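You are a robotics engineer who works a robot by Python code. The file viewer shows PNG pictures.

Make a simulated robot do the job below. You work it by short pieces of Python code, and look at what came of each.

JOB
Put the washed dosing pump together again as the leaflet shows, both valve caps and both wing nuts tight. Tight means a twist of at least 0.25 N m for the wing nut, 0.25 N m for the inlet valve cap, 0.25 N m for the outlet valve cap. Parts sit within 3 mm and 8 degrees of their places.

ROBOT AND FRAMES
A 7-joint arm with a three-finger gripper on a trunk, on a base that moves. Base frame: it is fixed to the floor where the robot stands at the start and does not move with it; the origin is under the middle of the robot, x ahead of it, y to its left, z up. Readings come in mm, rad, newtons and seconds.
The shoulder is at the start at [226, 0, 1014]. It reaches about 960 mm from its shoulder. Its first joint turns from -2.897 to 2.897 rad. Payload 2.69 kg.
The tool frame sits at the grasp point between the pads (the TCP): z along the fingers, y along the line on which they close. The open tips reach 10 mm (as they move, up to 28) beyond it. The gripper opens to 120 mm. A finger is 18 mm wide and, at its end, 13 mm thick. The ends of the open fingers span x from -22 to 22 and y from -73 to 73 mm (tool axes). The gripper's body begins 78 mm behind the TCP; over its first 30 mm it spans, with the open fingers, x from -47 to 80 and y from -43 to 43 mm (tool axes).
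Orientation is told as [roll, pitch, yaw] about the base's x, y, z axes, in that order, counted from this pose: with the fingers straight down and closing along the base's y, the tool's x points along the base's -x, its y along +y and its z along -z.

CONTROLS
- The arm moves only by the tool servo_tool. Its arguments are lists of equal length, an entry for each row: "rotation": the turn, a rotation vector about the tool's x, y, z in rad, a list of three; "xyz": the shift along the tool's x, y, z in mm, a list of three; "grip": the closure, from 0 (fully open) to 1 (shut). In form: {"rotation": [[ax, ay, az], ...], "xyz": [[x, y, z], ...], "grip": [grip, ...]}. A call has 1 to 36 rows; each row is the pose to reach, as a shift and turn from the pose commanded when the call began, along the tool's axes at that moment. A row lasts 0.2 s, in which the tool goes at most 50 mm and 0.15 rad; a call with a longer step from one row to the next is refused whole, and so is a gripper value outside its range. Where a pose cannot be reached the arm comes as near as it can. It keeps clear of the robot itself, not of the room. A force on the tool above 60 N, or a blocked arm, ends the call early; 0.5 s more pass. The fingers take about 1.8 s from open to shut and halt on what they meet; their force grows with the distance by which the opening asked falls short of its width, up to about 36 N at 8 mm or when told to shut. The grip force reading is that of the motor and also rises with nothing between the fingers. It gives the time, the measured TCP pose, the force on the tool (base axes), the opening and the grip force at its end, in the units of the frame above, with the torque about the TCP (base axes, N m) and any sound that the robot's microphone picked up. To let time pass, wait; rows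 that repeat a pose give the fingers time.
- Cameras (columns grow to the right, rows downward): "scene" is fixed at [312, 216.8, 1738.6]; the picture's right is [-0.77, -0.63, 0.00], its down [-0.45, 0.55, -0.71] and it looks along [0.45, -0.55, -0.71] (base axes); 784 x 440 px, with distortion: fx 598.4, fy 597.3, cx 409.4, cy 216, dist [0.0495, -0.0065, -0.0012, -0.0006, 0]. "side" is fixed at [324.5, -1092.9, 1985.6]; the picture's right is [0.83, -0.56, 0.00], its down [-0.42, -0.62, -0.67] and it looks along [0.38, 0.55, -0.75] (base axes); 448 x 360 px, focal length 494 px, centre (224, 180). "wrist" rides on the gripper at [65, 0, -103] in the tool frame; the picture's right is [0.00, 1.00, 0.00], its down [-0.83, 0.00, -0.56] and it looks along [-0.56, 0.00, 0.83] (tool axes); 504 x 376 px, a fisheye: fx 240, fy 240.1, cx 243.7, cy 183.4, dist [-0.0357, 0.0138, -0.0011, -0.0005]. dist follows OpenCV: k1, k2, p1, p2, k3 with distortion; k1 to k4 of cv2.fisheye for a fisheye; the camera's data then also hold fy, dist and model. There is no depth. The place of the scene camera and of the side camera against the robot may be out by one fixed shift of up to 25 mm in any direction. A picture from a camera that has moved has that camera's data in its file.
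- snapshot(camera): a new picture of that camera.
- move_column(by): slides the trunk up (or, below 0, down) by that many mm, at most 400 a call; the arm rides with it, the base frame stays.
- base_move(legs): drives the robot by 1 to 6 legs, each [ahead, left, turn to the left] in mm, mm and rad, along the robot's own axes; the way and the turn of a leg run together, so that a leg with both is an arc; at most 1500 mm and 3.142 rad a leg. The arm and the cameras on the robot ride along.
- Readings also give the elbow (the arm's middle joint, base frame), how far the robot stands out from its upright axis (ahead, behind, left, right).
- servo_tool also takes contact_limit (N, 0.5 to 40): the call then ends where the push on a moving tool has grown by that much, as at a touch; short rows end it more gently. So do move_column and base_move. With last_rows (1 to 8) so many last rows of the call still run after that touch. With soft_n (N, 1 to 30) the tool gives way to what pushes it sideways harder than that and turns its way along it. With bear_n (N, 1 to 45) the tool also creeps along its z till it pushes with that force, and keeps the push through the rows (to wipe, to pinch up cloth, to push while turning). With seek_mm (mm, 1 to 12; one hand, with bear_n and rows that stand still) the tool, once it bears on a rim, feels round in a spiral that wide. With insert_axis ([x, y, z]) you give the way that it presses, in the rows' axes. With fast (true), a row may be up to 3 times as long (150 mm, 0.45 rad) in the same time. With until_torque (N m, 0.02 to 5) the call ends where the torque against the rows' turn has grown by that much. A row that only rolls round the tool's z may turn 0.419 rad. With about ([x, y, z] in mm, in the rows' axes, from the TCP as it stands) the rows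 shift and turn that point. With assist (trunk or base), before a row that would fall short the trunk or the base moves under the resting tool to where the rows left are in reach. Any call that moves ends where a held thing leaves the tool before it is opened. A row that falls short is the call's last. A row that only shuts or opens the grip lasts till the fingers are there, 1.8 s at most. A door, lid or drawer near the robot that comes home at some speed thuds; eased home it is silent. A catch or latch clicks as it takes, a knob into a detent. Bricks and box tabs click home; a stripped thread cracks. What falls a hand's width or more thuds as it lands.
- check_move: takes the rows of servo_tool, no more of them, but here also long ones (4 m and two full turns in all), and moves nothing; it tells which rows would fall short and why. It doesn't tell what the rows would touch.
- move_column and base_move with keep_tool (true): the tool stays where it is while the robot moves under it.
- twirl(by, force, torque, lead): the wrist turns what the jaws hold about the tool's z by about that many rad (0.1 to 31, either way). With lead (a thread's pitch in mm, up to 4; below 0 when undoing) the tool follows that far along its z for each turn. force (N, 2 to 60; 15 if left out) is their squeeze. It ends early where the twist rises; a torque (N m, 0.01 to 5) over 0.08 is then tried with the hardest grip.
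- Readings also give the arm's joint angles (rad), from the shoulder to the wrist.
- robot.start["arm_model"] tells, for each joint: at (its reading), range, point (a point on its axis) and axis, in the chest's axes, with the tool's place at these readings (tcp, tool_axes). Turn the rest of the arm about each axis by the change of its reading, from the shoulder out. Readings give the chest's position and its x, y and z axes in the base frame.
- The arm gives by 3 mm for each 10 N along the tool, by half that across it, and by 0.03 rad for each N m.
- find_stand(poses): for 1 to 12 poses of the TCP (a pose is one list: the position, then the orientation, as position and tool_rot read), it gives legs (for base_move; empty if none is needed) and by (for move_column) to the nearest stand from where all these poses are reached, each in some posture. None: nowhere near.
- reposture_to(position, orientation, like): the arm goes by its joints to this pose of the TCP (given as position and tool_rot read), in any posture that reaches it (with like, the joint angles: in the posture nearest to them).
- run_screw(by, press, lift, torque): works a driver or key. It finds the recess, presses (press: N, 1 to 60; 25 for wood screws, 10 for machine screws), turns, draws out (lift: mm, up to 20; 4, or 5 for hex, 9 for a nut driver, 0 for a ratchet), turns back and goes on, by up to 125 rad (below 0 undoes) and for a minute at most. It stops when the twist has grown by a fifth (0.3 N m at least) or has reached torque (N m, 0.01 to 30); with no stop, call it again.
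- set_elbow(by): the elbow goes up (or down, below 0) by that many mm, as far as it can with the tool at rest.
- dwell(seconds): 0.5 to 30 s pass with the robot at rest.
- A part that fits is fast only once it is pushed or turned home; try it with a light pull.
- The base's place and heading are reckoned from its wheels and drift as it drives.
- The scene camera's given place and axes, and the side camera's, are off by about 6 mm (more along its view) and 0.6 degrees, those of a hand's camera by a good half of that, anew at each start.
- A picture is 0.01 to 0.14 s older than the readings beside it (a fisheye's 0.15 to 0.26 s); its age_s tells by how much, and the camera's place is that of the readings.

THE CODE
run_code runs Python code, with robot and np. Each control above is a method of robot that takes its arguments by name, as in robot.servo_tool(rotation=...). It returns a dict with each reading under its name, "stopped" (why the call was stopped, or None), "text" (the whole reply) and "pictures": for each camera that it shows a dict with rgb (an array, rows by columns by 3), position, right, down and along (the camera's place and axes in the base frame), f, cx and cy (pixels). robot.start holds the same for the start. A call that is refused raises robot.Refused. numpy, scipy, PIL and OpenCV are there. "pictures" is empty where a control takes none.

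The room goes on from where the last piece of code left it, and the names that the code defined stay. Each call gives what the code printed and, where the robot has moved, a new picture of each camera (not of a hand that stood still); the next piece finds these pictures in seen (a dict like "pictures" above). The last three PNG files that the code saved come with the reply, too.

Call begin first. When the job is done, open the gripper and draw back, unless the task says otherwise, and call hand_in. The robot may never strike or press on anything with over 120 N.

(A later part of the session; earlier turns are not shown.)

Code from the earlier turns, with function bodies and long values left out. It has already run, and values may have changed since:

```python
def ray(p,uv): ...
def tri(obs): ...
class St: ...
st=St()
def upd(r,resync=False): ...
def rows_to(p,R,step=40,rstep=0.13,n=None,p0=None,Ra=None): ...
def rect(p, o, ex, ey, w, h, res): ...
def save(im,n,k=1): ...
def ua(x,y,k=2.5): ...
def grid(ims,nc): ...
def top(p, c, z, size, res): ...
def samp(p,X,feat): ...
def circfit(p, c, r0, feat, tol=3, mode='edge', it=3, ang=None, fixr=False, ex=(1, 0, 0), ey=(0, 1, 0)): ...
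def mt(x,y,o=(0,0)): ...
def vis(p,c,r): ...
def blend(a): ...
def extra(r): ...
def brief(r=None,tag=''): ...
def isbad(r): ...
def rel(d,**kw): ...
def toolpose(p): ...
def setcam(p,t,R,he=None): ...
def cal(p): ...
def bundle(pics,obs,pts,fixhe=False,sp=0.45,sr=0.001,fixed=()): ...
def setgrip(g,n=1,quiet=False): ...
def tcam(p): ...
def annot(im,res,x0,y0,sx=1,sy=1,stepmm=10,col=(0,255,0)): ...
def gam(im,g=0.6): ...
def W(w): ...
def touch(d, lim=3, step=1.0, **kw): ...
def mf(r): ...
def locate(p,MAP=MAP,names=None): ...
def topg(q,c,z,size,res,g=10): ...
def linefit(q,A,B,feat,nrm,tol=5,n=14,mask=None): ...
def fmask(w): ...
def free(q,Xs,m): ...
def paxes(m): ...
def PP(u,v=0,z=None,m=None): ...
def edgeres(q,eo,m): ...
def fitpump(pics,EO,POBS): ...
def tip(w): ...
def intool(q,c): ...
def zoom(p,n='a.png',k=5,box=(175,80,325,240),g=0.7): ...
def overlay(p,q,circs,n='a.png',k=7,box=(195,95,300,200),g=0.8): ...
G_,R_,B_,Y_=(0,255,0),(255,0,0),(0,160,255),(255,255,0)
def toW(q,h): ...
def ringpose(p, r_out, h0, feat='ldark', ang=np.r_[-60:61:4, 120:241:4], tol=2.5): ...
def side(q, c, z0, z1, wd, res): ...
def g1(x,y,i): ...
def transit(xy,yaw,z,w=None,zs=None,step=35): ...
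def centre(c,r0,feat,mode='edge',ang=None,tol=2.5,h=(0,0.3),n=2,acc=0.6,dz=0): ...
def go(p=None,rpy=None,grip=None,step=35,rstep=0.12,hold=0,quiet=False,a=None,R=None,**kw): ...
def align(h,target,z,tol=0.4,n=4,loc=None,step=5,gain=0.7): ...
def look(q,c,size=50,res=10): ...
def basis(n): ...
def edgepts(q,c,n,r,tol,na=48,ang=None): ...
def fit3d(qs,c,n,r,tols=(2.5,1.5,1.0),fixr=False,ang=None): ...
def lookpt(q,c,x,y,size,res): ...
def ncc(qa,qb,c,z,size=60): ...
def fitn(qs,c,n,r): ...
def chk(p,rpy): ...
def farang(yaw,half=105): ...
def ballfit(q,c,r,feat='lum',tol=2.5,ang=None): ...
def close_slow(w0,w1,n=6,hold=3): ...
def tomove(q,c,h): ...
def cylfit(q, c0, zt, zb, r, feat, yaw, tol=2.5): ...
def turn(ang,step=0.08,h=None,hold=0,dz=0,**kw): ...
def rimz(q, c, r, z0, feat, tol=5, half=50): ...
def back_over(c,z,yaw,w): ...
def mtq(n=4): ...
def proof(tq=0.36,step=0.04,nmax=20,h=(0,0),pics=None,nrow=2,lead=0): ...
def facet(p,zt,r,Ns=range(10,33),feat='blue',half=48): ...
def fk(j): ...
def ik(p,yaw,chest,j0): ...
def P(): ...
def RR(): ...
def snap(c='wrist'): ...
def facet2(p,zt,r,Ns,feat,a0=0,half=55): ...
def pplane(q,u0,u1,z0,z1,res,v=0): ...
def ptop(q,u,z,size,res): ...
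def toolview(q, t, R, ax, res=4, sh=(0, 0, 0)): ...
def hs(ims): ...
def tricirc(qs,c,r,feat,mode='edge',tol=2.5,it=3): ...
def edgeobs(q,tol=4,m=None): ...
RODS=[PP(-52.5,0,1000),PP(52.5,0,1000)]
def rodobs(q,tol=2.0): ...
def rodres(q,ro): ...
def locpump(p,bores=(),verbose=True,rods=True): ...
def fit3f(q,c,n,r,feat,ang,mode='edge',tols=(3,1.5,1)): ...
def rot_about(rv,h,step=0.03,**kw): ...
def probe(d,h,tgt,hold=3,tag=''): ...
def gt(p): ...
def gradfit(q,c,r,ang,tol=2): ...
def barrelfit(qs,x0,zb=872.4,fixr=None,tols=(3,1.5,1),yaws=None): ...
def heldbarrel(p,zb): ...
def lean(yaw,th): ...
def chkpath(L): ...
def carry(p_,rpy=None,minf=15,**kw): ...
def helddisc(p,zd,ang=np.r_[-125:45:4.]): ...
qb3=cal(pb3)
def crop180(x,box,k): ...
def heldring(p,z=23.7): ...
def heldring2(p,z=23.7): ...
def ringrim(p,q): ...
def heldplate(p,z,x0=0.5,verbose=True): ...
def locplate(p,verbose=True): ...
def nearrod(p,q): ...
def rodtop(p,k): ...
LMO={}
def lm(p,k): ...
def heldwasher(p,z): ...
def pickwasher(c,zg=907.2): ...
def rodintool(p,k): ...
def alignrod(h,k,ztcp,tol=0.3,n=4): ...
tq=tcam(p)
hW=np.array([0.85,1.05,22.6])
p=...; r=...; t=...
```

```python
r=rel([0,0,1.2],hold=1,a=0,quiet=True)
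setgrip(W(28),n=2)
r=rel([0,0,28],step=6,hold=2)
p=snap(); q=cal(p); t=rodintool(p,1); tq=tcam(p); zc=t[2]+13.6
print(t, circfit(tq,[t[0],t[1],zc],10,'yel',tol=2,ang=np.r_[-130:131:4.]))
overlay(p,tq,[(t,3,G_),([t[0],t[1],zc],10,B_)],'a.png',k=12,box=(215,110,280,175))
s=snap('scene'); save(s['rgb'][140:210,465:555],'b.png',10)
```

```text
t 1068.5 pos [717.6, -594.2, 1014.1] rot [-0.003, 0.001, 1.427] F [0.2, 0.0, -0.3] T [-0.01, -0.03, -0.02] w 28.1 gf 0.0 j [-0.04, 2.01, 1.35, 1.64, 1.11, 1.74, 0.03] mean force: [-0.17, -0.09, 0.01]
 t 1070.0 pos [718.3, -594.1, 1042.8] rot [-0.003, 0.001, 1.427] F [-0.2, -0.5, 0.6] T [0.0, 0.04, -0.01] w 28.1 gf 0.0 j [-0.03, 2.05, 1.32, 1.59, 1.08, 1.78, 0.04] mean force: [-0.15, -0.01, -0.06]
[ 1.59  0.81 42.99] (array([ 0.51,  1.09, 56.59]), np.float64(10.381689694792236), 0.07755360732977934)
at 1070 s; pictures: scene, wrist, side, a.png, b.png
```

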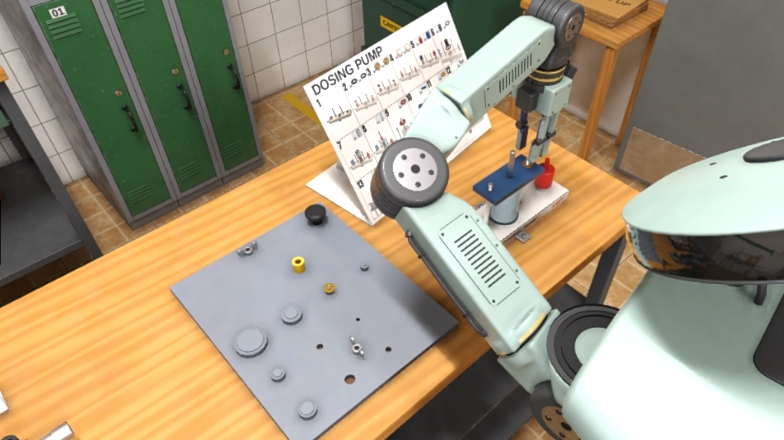

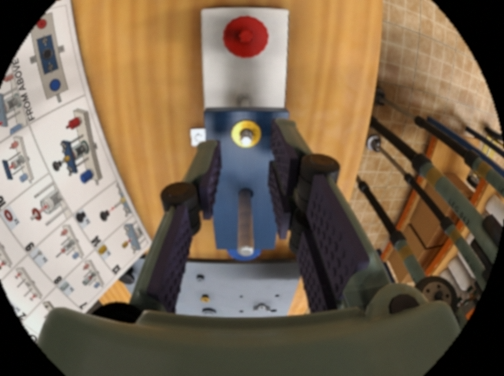

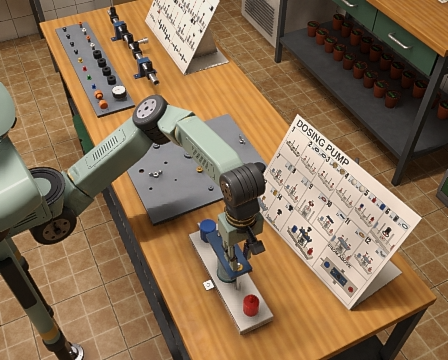

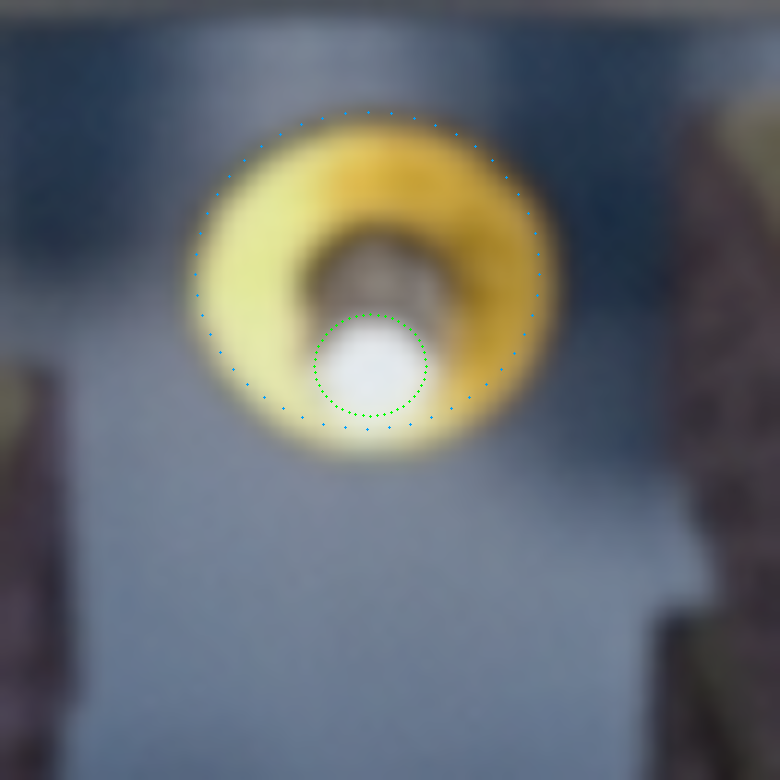

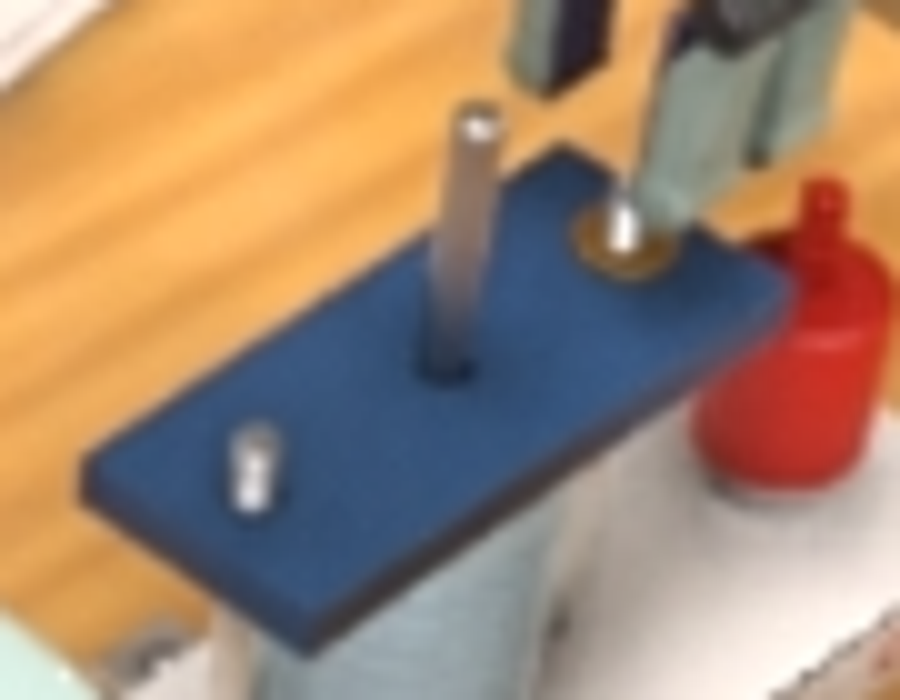

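```python
r=go(PP(52.5,85,1040),step=20,hold=2,quiet=True); assert not isbad(r)
p=snap(); q=locplate(p); save(side(q,RODS[1],965,1015,50,14),'b.png')
s=snap('scene'); save(s['rgb'][140:210,465:555],'c.png',10)
r=go([825,-400,1020],step=30,quiet=True); assert not isbad(r)
r=go([862.9,-194.1,975],[0,0,1.425],step=30,quiet=True); assert not isbad(r)
r=go([862.9,-194.1,924],step=15,hold=3); assert not isbad(r)
hW=pickwasher([862.9,-194.1,884],zg=906.8)
```

```text
locplate 40 [-0.99 -0.01  0.3   0.03  0.91  0.55] 0.08 [ 800.8  -605.81 1040.13] [-0.   -0.    1.43]
 t 1076.8 pos [863.0, -194.0, 923.9] rot [0.002, -0.005, 1.419] F [0.1, -0.4, -0.1] T [-0.03, 0.03, 0.03] w 28.1 gf 0.0 j [-1.02, 1.81, 1.36, 1.87, 1.28, 1.7, 0.83] mean force: [-0.39, -0.1, -0.07]
  part [ 862.41 -194.33  884.  ] 10.02 0.09 in tool [-0.07  1.3  39.75]
 t 1078.9 pos [862.1, -193.9, 907.9] rot [0.002, -0.005, 1.419] F [0.4, 1.4, -0.1] T [0.01, 0.03, -0.01] w 28.1 gf 0.0 j [-1.03, 1.79, 1.39, 1.89, 1.3, 1.68, 0.83] mean force: [-0.44, -0.16, -0.47]
[ 861.73 -193.67  884.  ] 10.150441357665457 [-0.27  1.54 23.48]
[ 861.73 -193.61  884.  ] 10.128792313801736 [-0.34  1.55 23.58]
[ 862.49 -194.36  884.  ] 10.051271546719793 [ 0.93  0.75 22.65]
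 t 1080.9 pos [862.6, -193.8, 906.9] rot [0.002, -0.005, 1.419] F [0.1, -0.3, -0.2] T [0.04, 0.0, 0.0] w 21.9 gf 0.0 j [-1.03, 1.79, 1.38, 1.89, 1.3, 1.68, 0.83] mean force: [-0.15, 0.2, 0.15]
 t 1081.9 pos [862.6, -193.8, 906.9] rot [0.002, -0.005, 1.419] F [-0.3, 0.4, 0.5] T [0.01, 0.0, -0.03] w 19.0 gf 9.9 j [-1.03, 1.79, 1.38, 1.89, 1.3, 1.68, 0.83] mean force: [-0.01, 0.04, 0.41]
washer outer [ 1.03  1.2  22.65] 10.21 hole [ 1.18  1.21 22.65] 3.85
 t 1083.4 pos [862.8, -193.3, 919.5] rot [0.002, -0.003, 1.419] F [-0.1, -0.1, 0.7] T [0.0, 0.0, 0.0] w 19.0 gf 10.0 j [-1.03, 1.8, 1.36, 1.88, 1.28, 1.7, 0.83] mean force: [-0.04, 0.04, 0.28]
washer outer [ 1.21  1.23 22.65] 10.11 hole [ 1.34  0.88 22.65] 3.93
at 1083 s; pictures: scene, wrist, side, b.png, c.png, a.png
```

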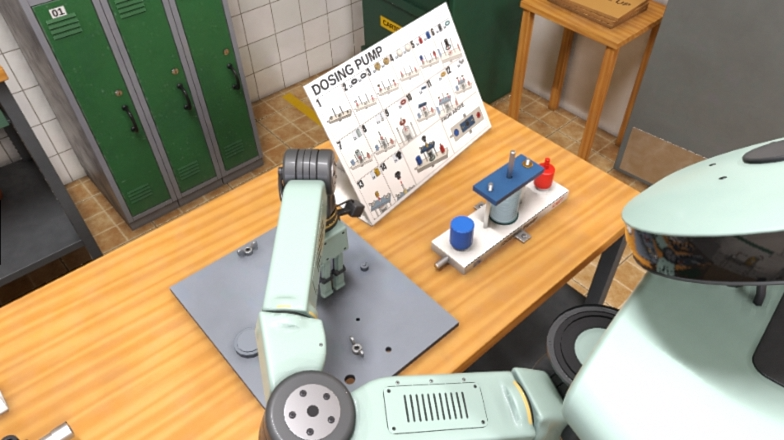

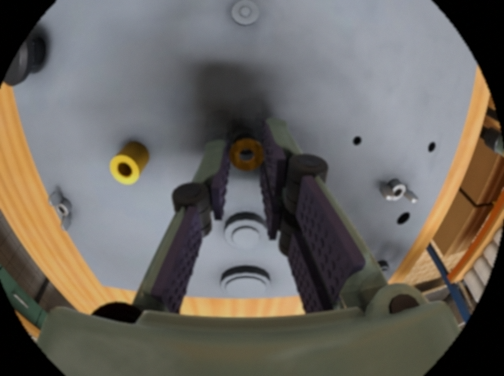

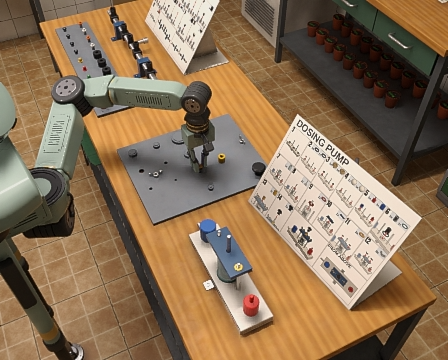

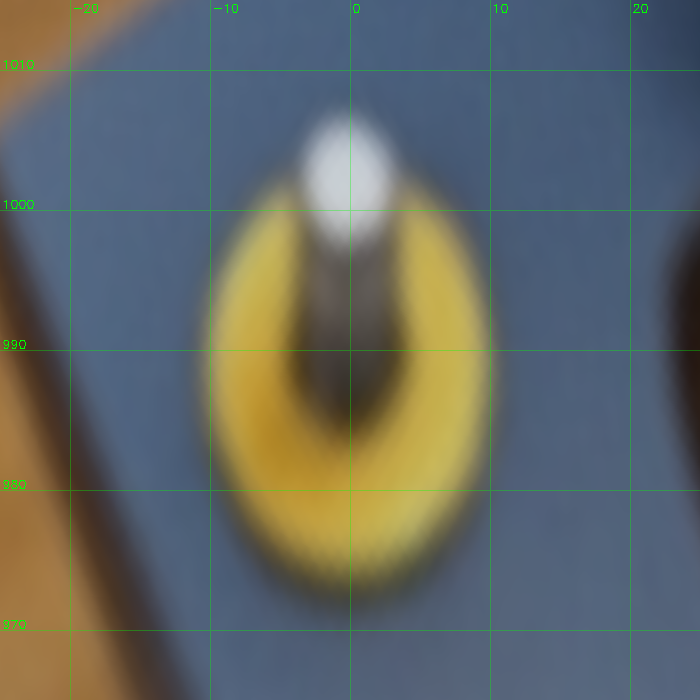

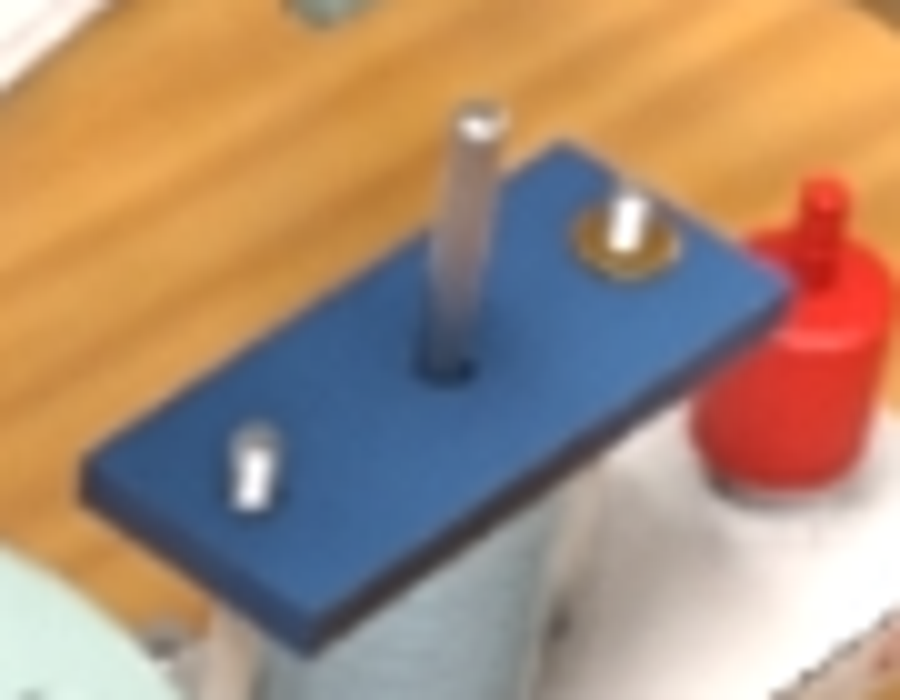

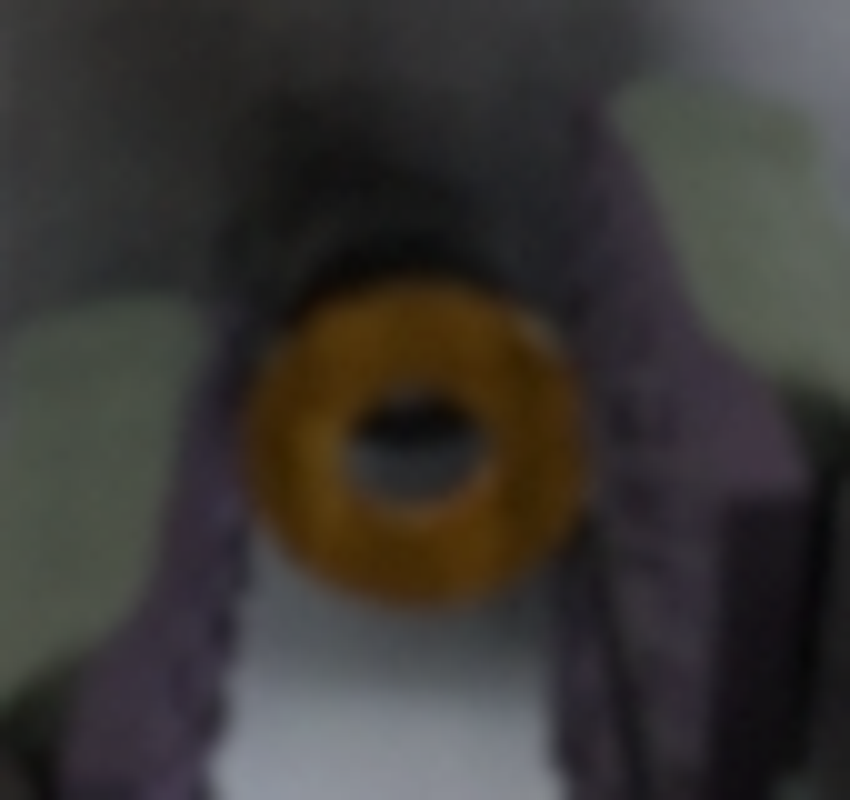

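```python
hW=np.array([0.8,1.15,22.6])
carry([855,-215,960],step=12,minf=5)
carry([825,-400,1010],step=20,minf=5)
carry(PP(-52.5,75,1040),step=20,minf=5)
carry(PP(-52.5,0,1040)-st.cR@np.array([0.8,1.1,0]),[0,0,1.425],step=12,minf=5,hold=3)
p,q=alignrod(hW,0,1028.5,tol=0.35)
heldwasher(p,22.6)
tq=tcam(p); t=rodintool(p,0)
overlay(p,tq,[(t,3,G_),(hW,4.4,R_),(hW,10.1,B_)],'a.png',k=12,box=(215,120,280,185))
```

```text
t 1084.7 pos [854.3, -212.4, 960.1] rot [0.002, -0.005, 1.419] F [-0.5, 0.6, 0.1] T [-0.03, -0.03, -0.01] w 19.0 gf 10.9 j [-1.0, 1.86, 1.3, 1.86, 1.21, 1.74, 0.79]
 t 1087.2 pos [823.5, -401.1, 1010.8] rot [-0.002, -0.002, 1.419] F [0.1, -0.5, -0.3] T [-0.01, 0.0, 0.02] w 19.0 gf 9.7 j [-0.58, 2.02, 1.31, 1.75, 1.08, 1.72, 0.45]
 t 1088.7 pos [807.9, -501.1, 1039.8] rot [-0.002, -0.002, 1.419] F [-0.6, 0.3, -0.2] T [0.01, -0.02, 0.03] w 19.0 gf 9.3 j [-0.28, 2.05, 1.33, 1.57, 1.08, 1.78, 0.32]
 t 1090.8 pos [734.8, -489.8, 1040.3] rot [-0.001, -0.005, 1.426] F [-0.7, 0.4, 0.4] T [0.0, 0.01, -0.01] w 19.0 gf 9.6 j [-0.34, 2.01, 1.2, 1.8, 1.04, 1.8, 0.11] mean force: [0.06, 0.25, -0.01]
  rod - part (tool xy) [0.58 0.63] tcp z 1039.6
  rod - part (tool xy) [0.2  0.96] tcp z 1028.1
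  rod - part (tool xy) [0.22 0.98] tcp z 1027.9
  rod - part (tool xy) [ 0.06 -0.52] tcp z 1028.8
  rod - part (tool xy) [ 0.16 -0.46] tcp z 1028.7
washer outer [ 0.77  0.88 22.6 ] 10.14 hole [ 1.26  1.15 22.6 ] 4.5
at 1094 s; pictures: scene, wrist, side, a.png
```

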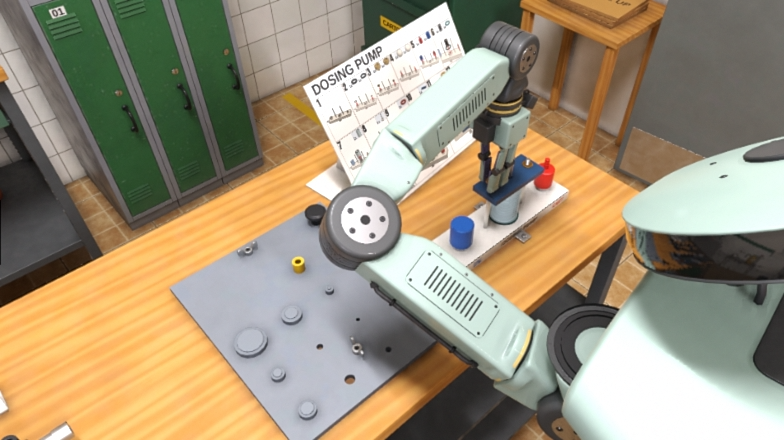

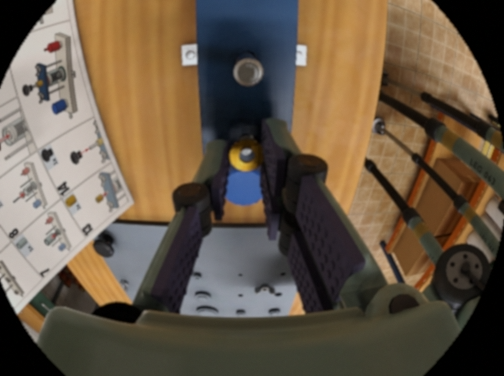

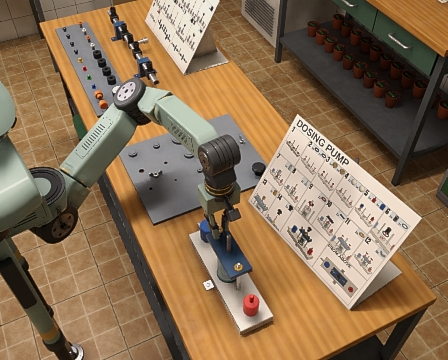

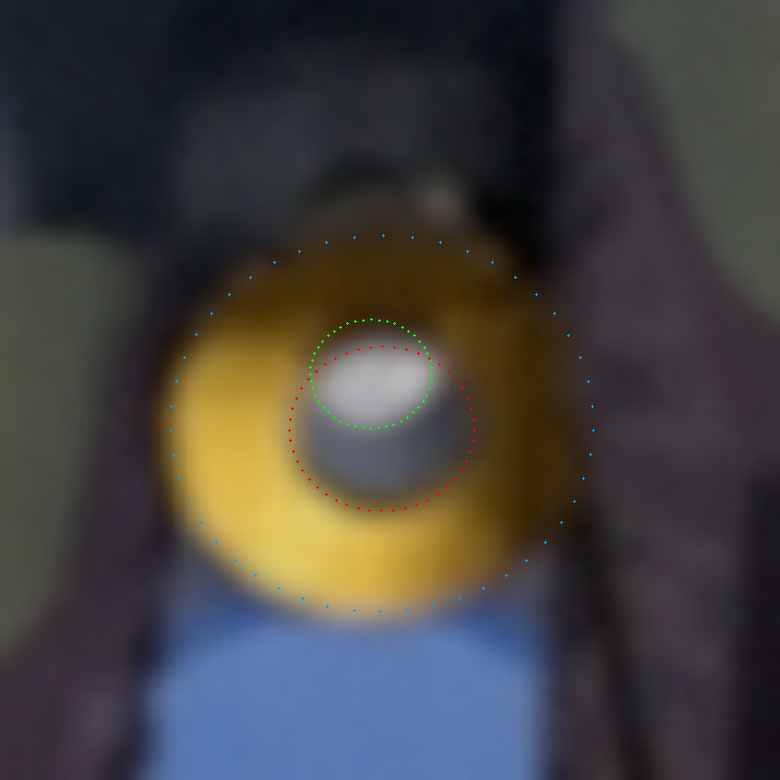

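```python
r=touch([0,0,-10],lim=2.2,step=0.6,hold=2)
p=snap(); q=cal(p); t=rodintool(p,0); print(t); heldwasher(p,22.6)
overlay(p,tcam(p),[(t,3,G_),(hW,4.4,R_),(hW,10.1,B_)],'a.png',k=12,box=(215,120,280,185))
if not isbad(r):
    r=touch([0,0,-10],lim=2.5,step=0.7,hold=2)
    p=snap(); q=cal(p); t=rodintool(p,0); print(t); heldwasher(p,22.6)
    overlay(p,tcam(p),[(t,3,G_),(hW,4.4,R_),(hW,10.1,B_)],'b.png',k=12,box=(215,120,280,185))
```

```text
t 1098.0 pos [732.6, -491.2, 1018.8] rot [0.002, -0.007, 1.428] F [-0.6, 0.1, -0.7] T [-0.02, -0.05, 0.01] w 19.0 gf 9.8 j [-0.34, 1.99, 1.23, 1.84, 1.07, 1.76, 0.09] mean force: [-0.04, 0.18, 0.24]
[ 0.32  1.04 18.38]
washer outer [ 0.61  1.05 22.6 ] 10.26 hole [ 0.07  1.23 22.6 ] 4.54
 t 1101.1 pos [733.8, -490.7, 1012.3] rot [0.002, -0.005, 1.428] F [-0.2, 0.9, 0.3] T [-0.03, 0.02, 0.01] w 19.0 gf 9.3 j [-0.35, 1.98, 1.23, 1.86, 1.08, 1.75, 0.09] stopped in row 13: the force on the tool changed by as much as was asked; the commanded pose now lies on the row's line, as far along as the tool got
[ 0.77  1.78 12.07]
washer outer [ 0.45  1.08 22.6 ] 10.44 hole [-1.71  1.67 22.6 ] 5.53
at 1101 s; pictures: scene, wrist, side, a.png, b.png
```

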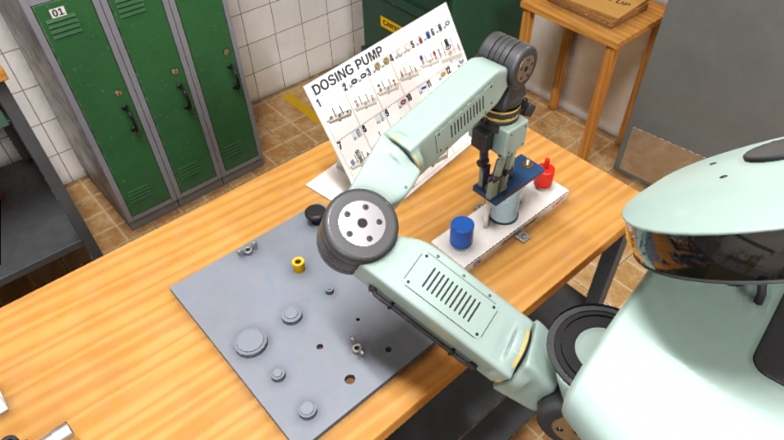

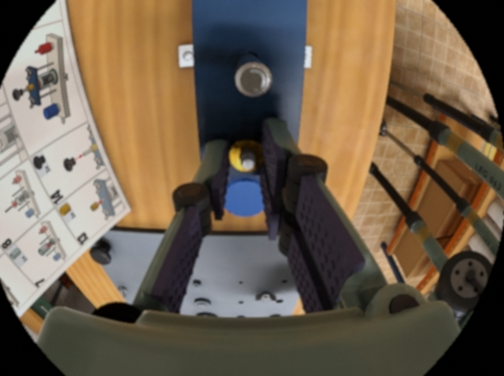

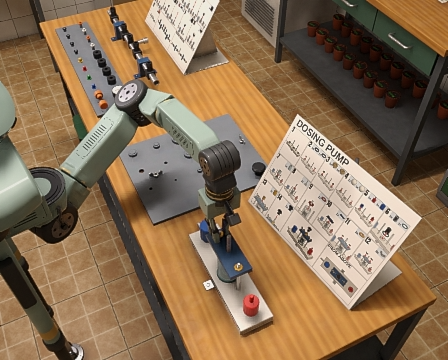

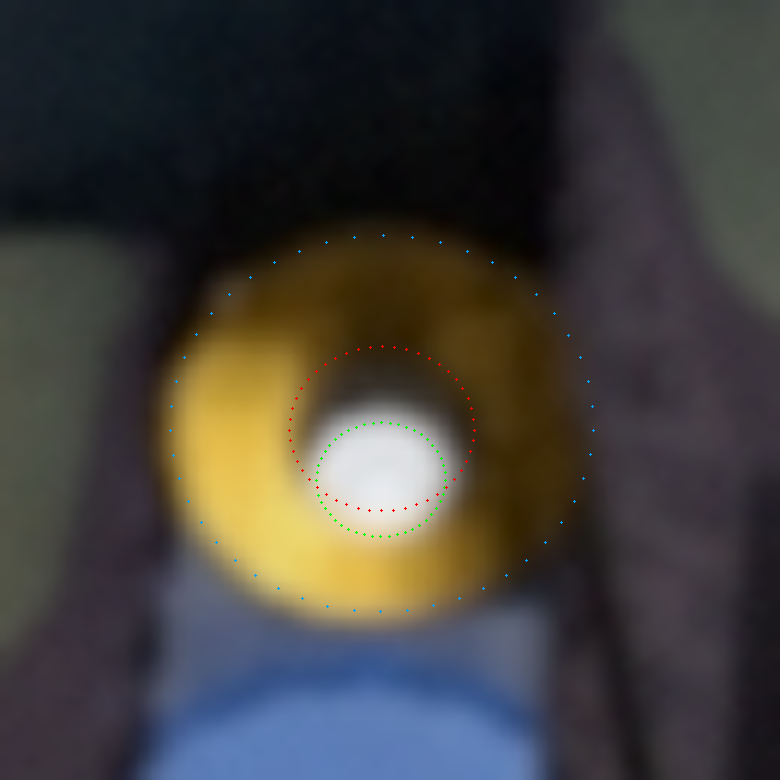

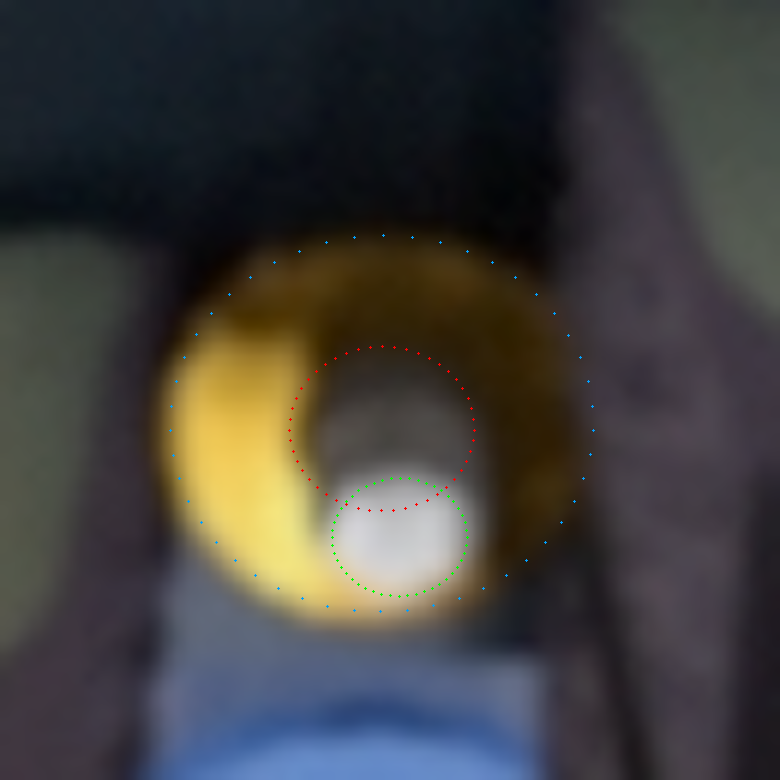

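```python
r=rel([0,0,1.2],hold=1,a=0,quiet=True)
setgrip(W(28),n=2)
r=rel([0,0,28],step=6,hold=2)
p=snap(); q=cal(p); t=rodintool(p,0); tq=tcam(p); zc=t[2]+13
print(t, circfit(tq,[t[0],t[1],zc],10,'yel',tol=2,ang=np.r_[-130:131:4.]))
r=go(PP(-52.5,85,1040),step=20,hold=2,quiet=True); assert not isbad(r)
s=snap('scene'); save(s['rgb'][140:210,465:555],'c.png',10)
r=go([800,-330,1020],step=30,quiet=True); assert not isbad(r)
r=go([741.8,-135.9,975],[0,0,1.425],step=30,quiet=True,grip=W(60)); assert not isbad(r)
r=go([741.8,-135.9,935],step=15,hold=3); assert not isbad(r)
NV=[snap()]; zoom(NV[0],'a.png',9,(190,100,300,180),0.9)
r=go([741.8,-135.9-60,915],step=15,hold=3); assert not isbad(r)
NV.append(snap()); zoom(NV[1],'b.png',9,(190,180,300,260),0.9)
```

```text
t 1102.4 pos [733.4, -491.4, 1013.3] rot [0.002, -0.007, 1.428] F [0.2, -0.6, 0.2] T [0.0, -0.01, 0.04] w 28.1 gf 0.1 j [-0.35, 1.98, 1.23, 1.85, 1.07, 1.76, 0.09] mean force: [-0.14, 0.1, -0.15]
 t 1103.9 pos [733.9, -490.4, 1041.5] rot [0.002, -0.007, 1.428] F [-0.2, 0.6, 0.4] T [0.0, 0.03, -0.01] w 28.1 gf 0.0 j [-0.34, 2.02, 1.2, 1.8, 1.04, 1.8, 0.11] mean force: [0.29, 0.24, 0.26]
[ 1.77  0.74 40.98] (array([ 2.43,  0.56, 53.98]), np.float64(10.192638612826963), 0.00750160565929292)
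 t 1110.2 pos [739.4, -136.5, 934.8] rot [0.001, -0.001, 1.427] F [0.3, 0.1, 0.3] T [-0.03, -0.01, 0.01] w 60.3 gf 0.0 j [-1.42, 1.82, 1.21, 2.23, 1.15, 1.69, 0.83] mean force: [0.2, 0.24, -0.53]
 t 1111.9 pos [741.5, -195.2, 916.2] rot [0.001, -0.002, 1.425] F [-0.4, -0.3, -0.3] T [-0.01, -0.01, 0.03] w 60.3 gf 0.0 j [-1.28, 1.85, 1.26, 2.28, 1.16, 1.62, 0.66] mean force: [0.22, -0.17, -0.14]
at 1112 s; pictures: scene, wrist, side, c.png, a.png, b.png
```

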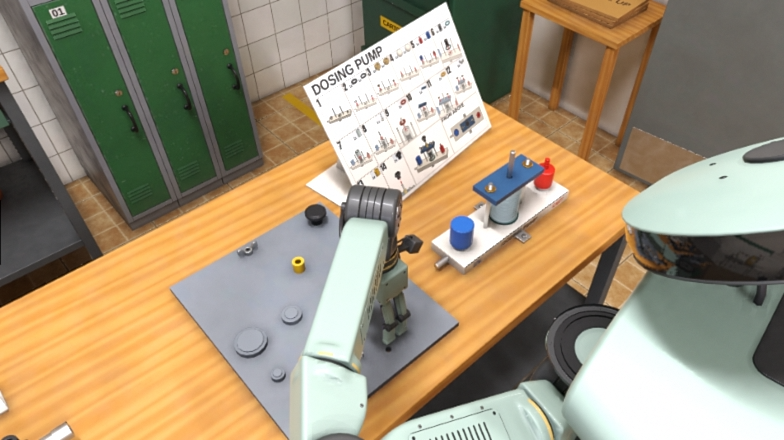

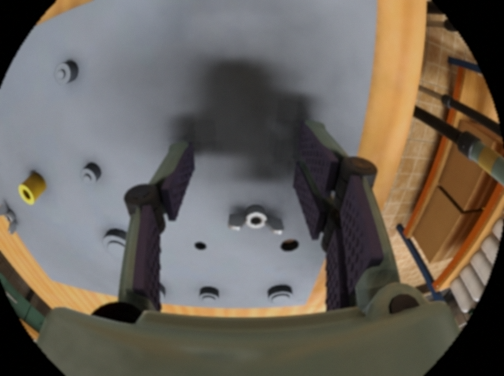

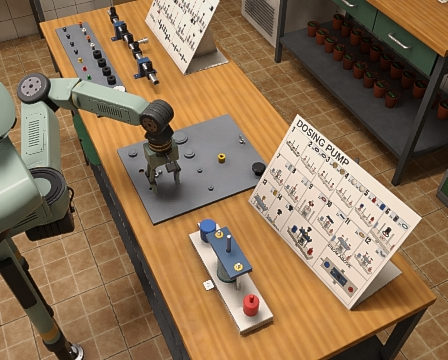

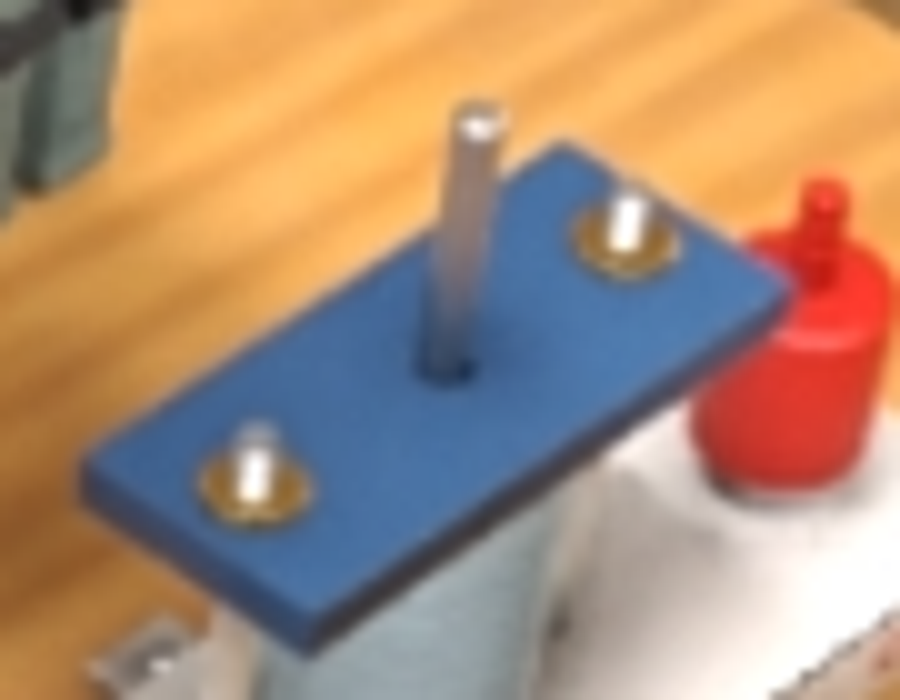

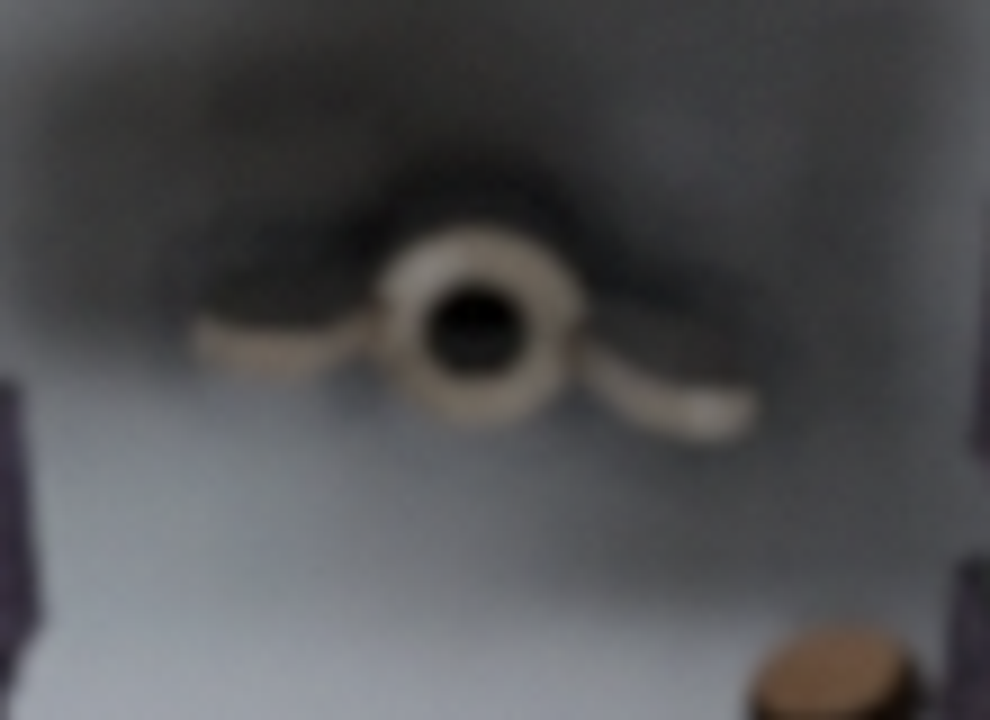

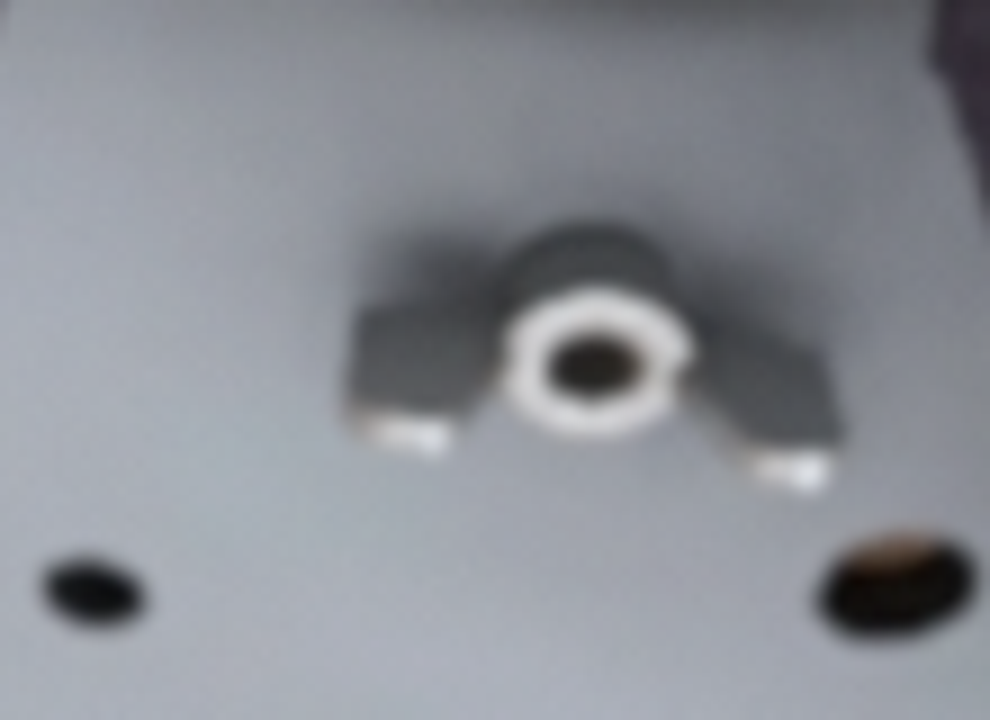

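```python
qa,qb=cal(NV[0]),cal(NV[1])
U=lambda x,y,x0,y0,k=9:np.array([x0+x/k-.5,y0+y/k-.5])
hub=tri([(qa,U(477,327,190,100)),(qb,U(596,365,190,180))]); print('hub',hub)
L_=tri([(qa,U(270,355,190,100)),(qb,U(415,437,190,180))]); R_w=tri([(qa,U(685,417,190,100)),(qb,U(790,472,190,180))]); print(L_,R_w)
d=R_w[0]-L_[0]; d[2]=0; d/=np.linalg.norm(d); print(d,np.arctan2(d[1],d[0]))
c=hub[0]
print(circfit(qa,c,7.5,'lum',tol=1.5),circfit(qa,c,4,'lum',tol=1.5,mode='inner'))
print(circfit(qb,c,7.5,'lum',tol=1.5),circfit(qb,c,4,'lum',tol=1.5,mode='inner'))
ims=[]
for qq in (qb,qb3):
    ims.append(annot(gam(rect(qq,np.r_[c[:2],900]+d*30,-d,[0,0,-1],60,40,14),0.8),14,-30,900,1,-1,5))
save(np.vstack(ims),'a.png')
save(topg(qa,c,c[2],56,14,5),'b.png')
```

```text
hub (array([ 741.54, -137.68,  884.72]), [0.4, 0.4])
(array([ 755.58, -142.2 ,  895.57]), [0.5, 0.5]) (array([ 727.08, -132.91,  894.95]), [0.2, 0.2])
[-0.95  0.31  0.  ] 2.826289204214813
(array([ 740.92, -137.7 ,  884.72]), np.float64(7.694009444738515), 0.30947560748899994) (array([ 741.39, -137.26,  884.72]), np.float64(3.90143956984139), 0.09311935388456272)
(array([ 741.76, -137.68,  884.72]), np.float64(7.854563279545452), 0.19513363381467297) (array([ 741.99, -137.37,  884.72]), np.float64(3.8091202413328182), 0.09943669145953926)
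at 1112 s; pictures: a.png, b.png
```

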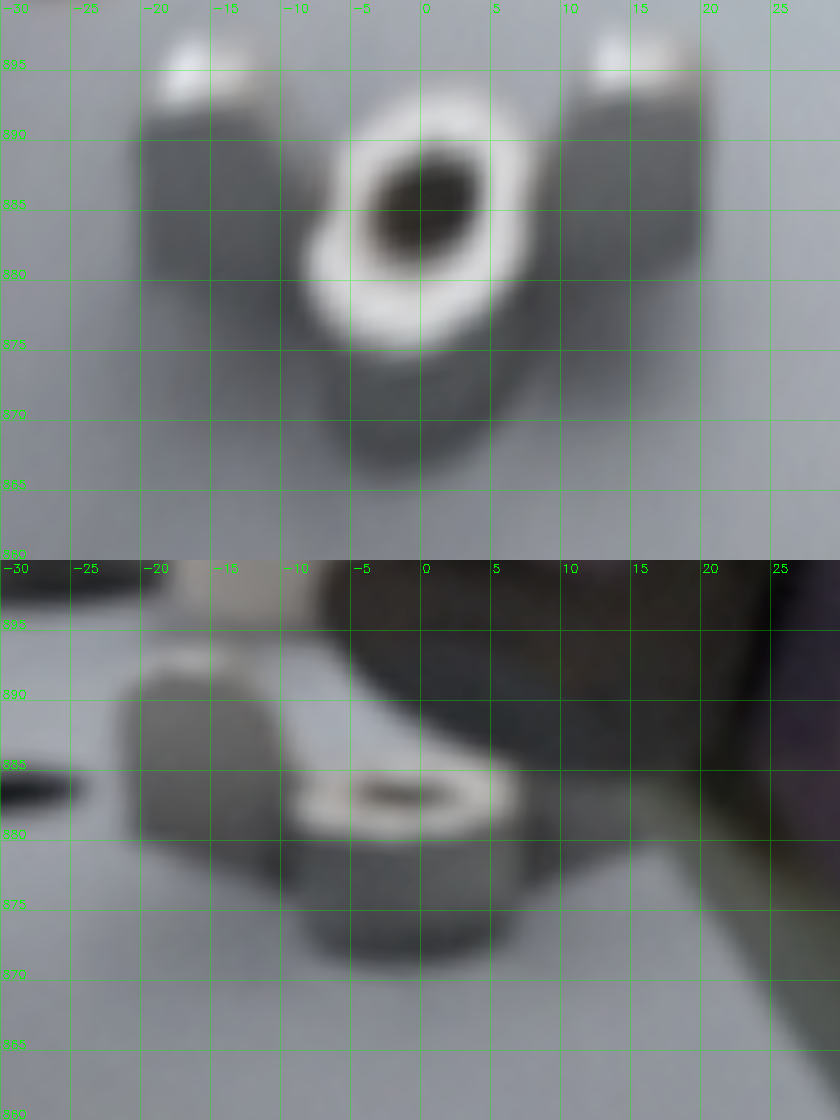

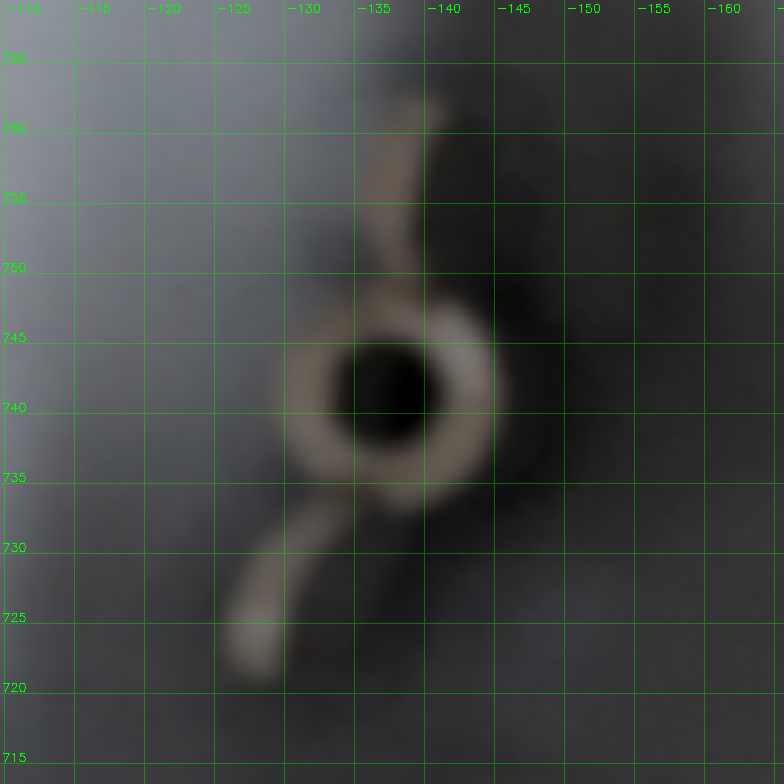

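```python
def onx(tq,uv,x):
    d=ray(tq,np.array(uv,float)); o=tq['position']; return o+d*(x-o[0])/d[0]
r=go([741.8,-195,960],step=20,quiet=True)
GP={}
for w in (14,24):
    setgrip(W(w),n=2,quiet=True); GP[w]=snap()
ims=[]
for w,x in ((14,22),(24,22)):
    tq=tcam(GP[w]); ims.append(annot(gam(rect(tq,[x,-10,-60],[0,1,0],[0,0,1],70,95,7),0.6),7,-10,-60,1,1,10))
save(np.hstack(ims),'a.png')
r=go([760,-220,990],[0,0,0.0],step=20,hold=2)
s=snap('scene'); s2=snap('side'); q=cal(snap())
def inplane(c,y0): return annot(gam(rect(c,toW(q,[-45,y0,-100]),q['Rt'][:,0],q['Rt'][:,2],90,140,5),0.7),5,-45,-100,1,1,10)
save(np.hstack([inplane(s,30),inplane(s2,-30)]),'b.png')
print(st.last["joints allow a turn about the tool's z of"])
```

```text
t 1117.8 pos [758.9, -219.7, 989.7] rot [0.002, 0.002, -0.002] F [-0.9, -0.5, 0.3] T [0.0, -0.02, -0.03] w 24.2 gf 0.1 j [-1.14, 1.86, 1.11, 2.12, 1.07, 1.79, 2.04] mean force: [0.49, -0.71, -0.4]
[1.047, -1.047]
at 1118 s; pictures: scene, wrist, side, a.png, b.png
```

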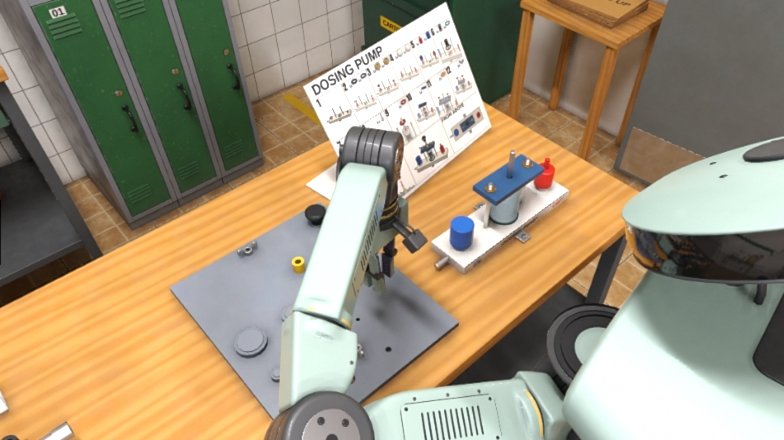

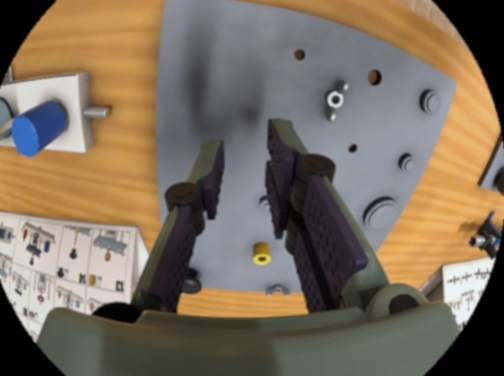

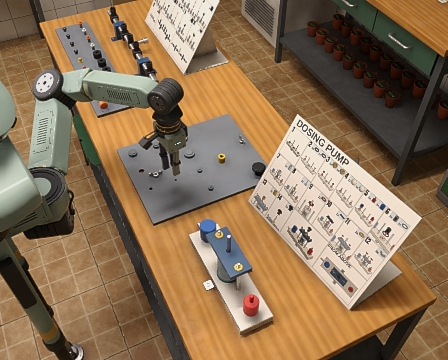

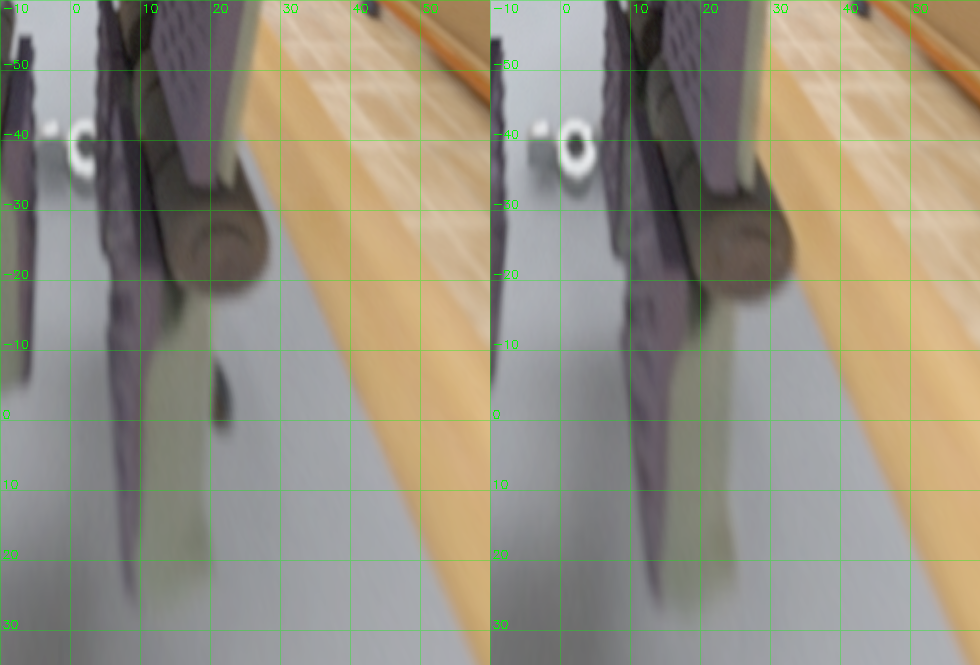

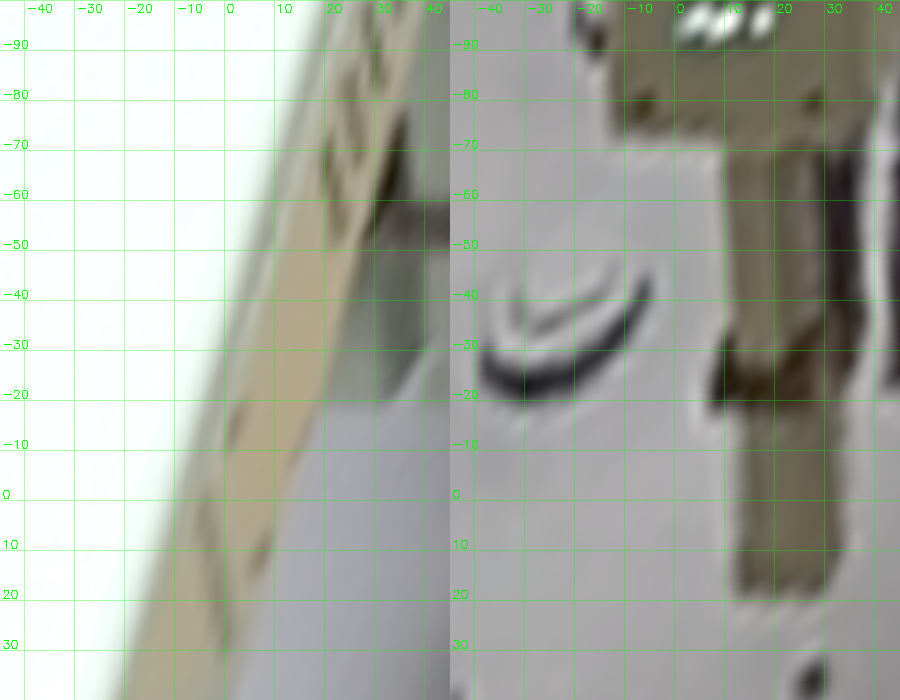

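```python
N1=np.array([741.4,-137.0,883.3])
r=go([750,-170,990],[0,0,1.425],step=20,rstep=0.14,quiet=True); assert not isbad(r)
r=go([N1[0],N1[1],975],[0,0,2.826],step=20,rstep=0.14,quiet=True); assert not isbad(r)
r=go([N1[0],N1[1],930],step=12,hold=3,grip=W(26)); assert not isbad(r)
p=snap(); q=cal(p); tq=tcam(p); zt=q['t'][2]-883.3
print(circfit(q,N1,3.9,'lum',tol=1.8,mode='inner'), intool(q,N1))
ims=[annot(gam(rect(tq,[30,-20,z],[0,1,0],[-1,0,0],40,60,12),0.6),12,-20,30,1,-1,5) for z in (zt,zt-9.7)]
save(np.hstack(ims),'a.png')
```

```text
t 1124.6 pos [740.8, -135.3, 928.6] rot [0.004, 0.001, 2.827] F [0.4, -0.2, 0.2] T [0.01, -0.02, -0.01] w 26.0 gf 0.0 j [-1.46, 1.93, 1.27, 2.24, 1.11, 1.57, -0.51] mean force: [-0.12, 0.18, 0.15]
(array([ 742.97, -137.14,  883.3 ]), np.float64(4.096982396758164), 0.09927902696616697) [ 0.11  1.6  45.3 ]
at 1125 s; pictures: scene, wrist, side, a.png
```

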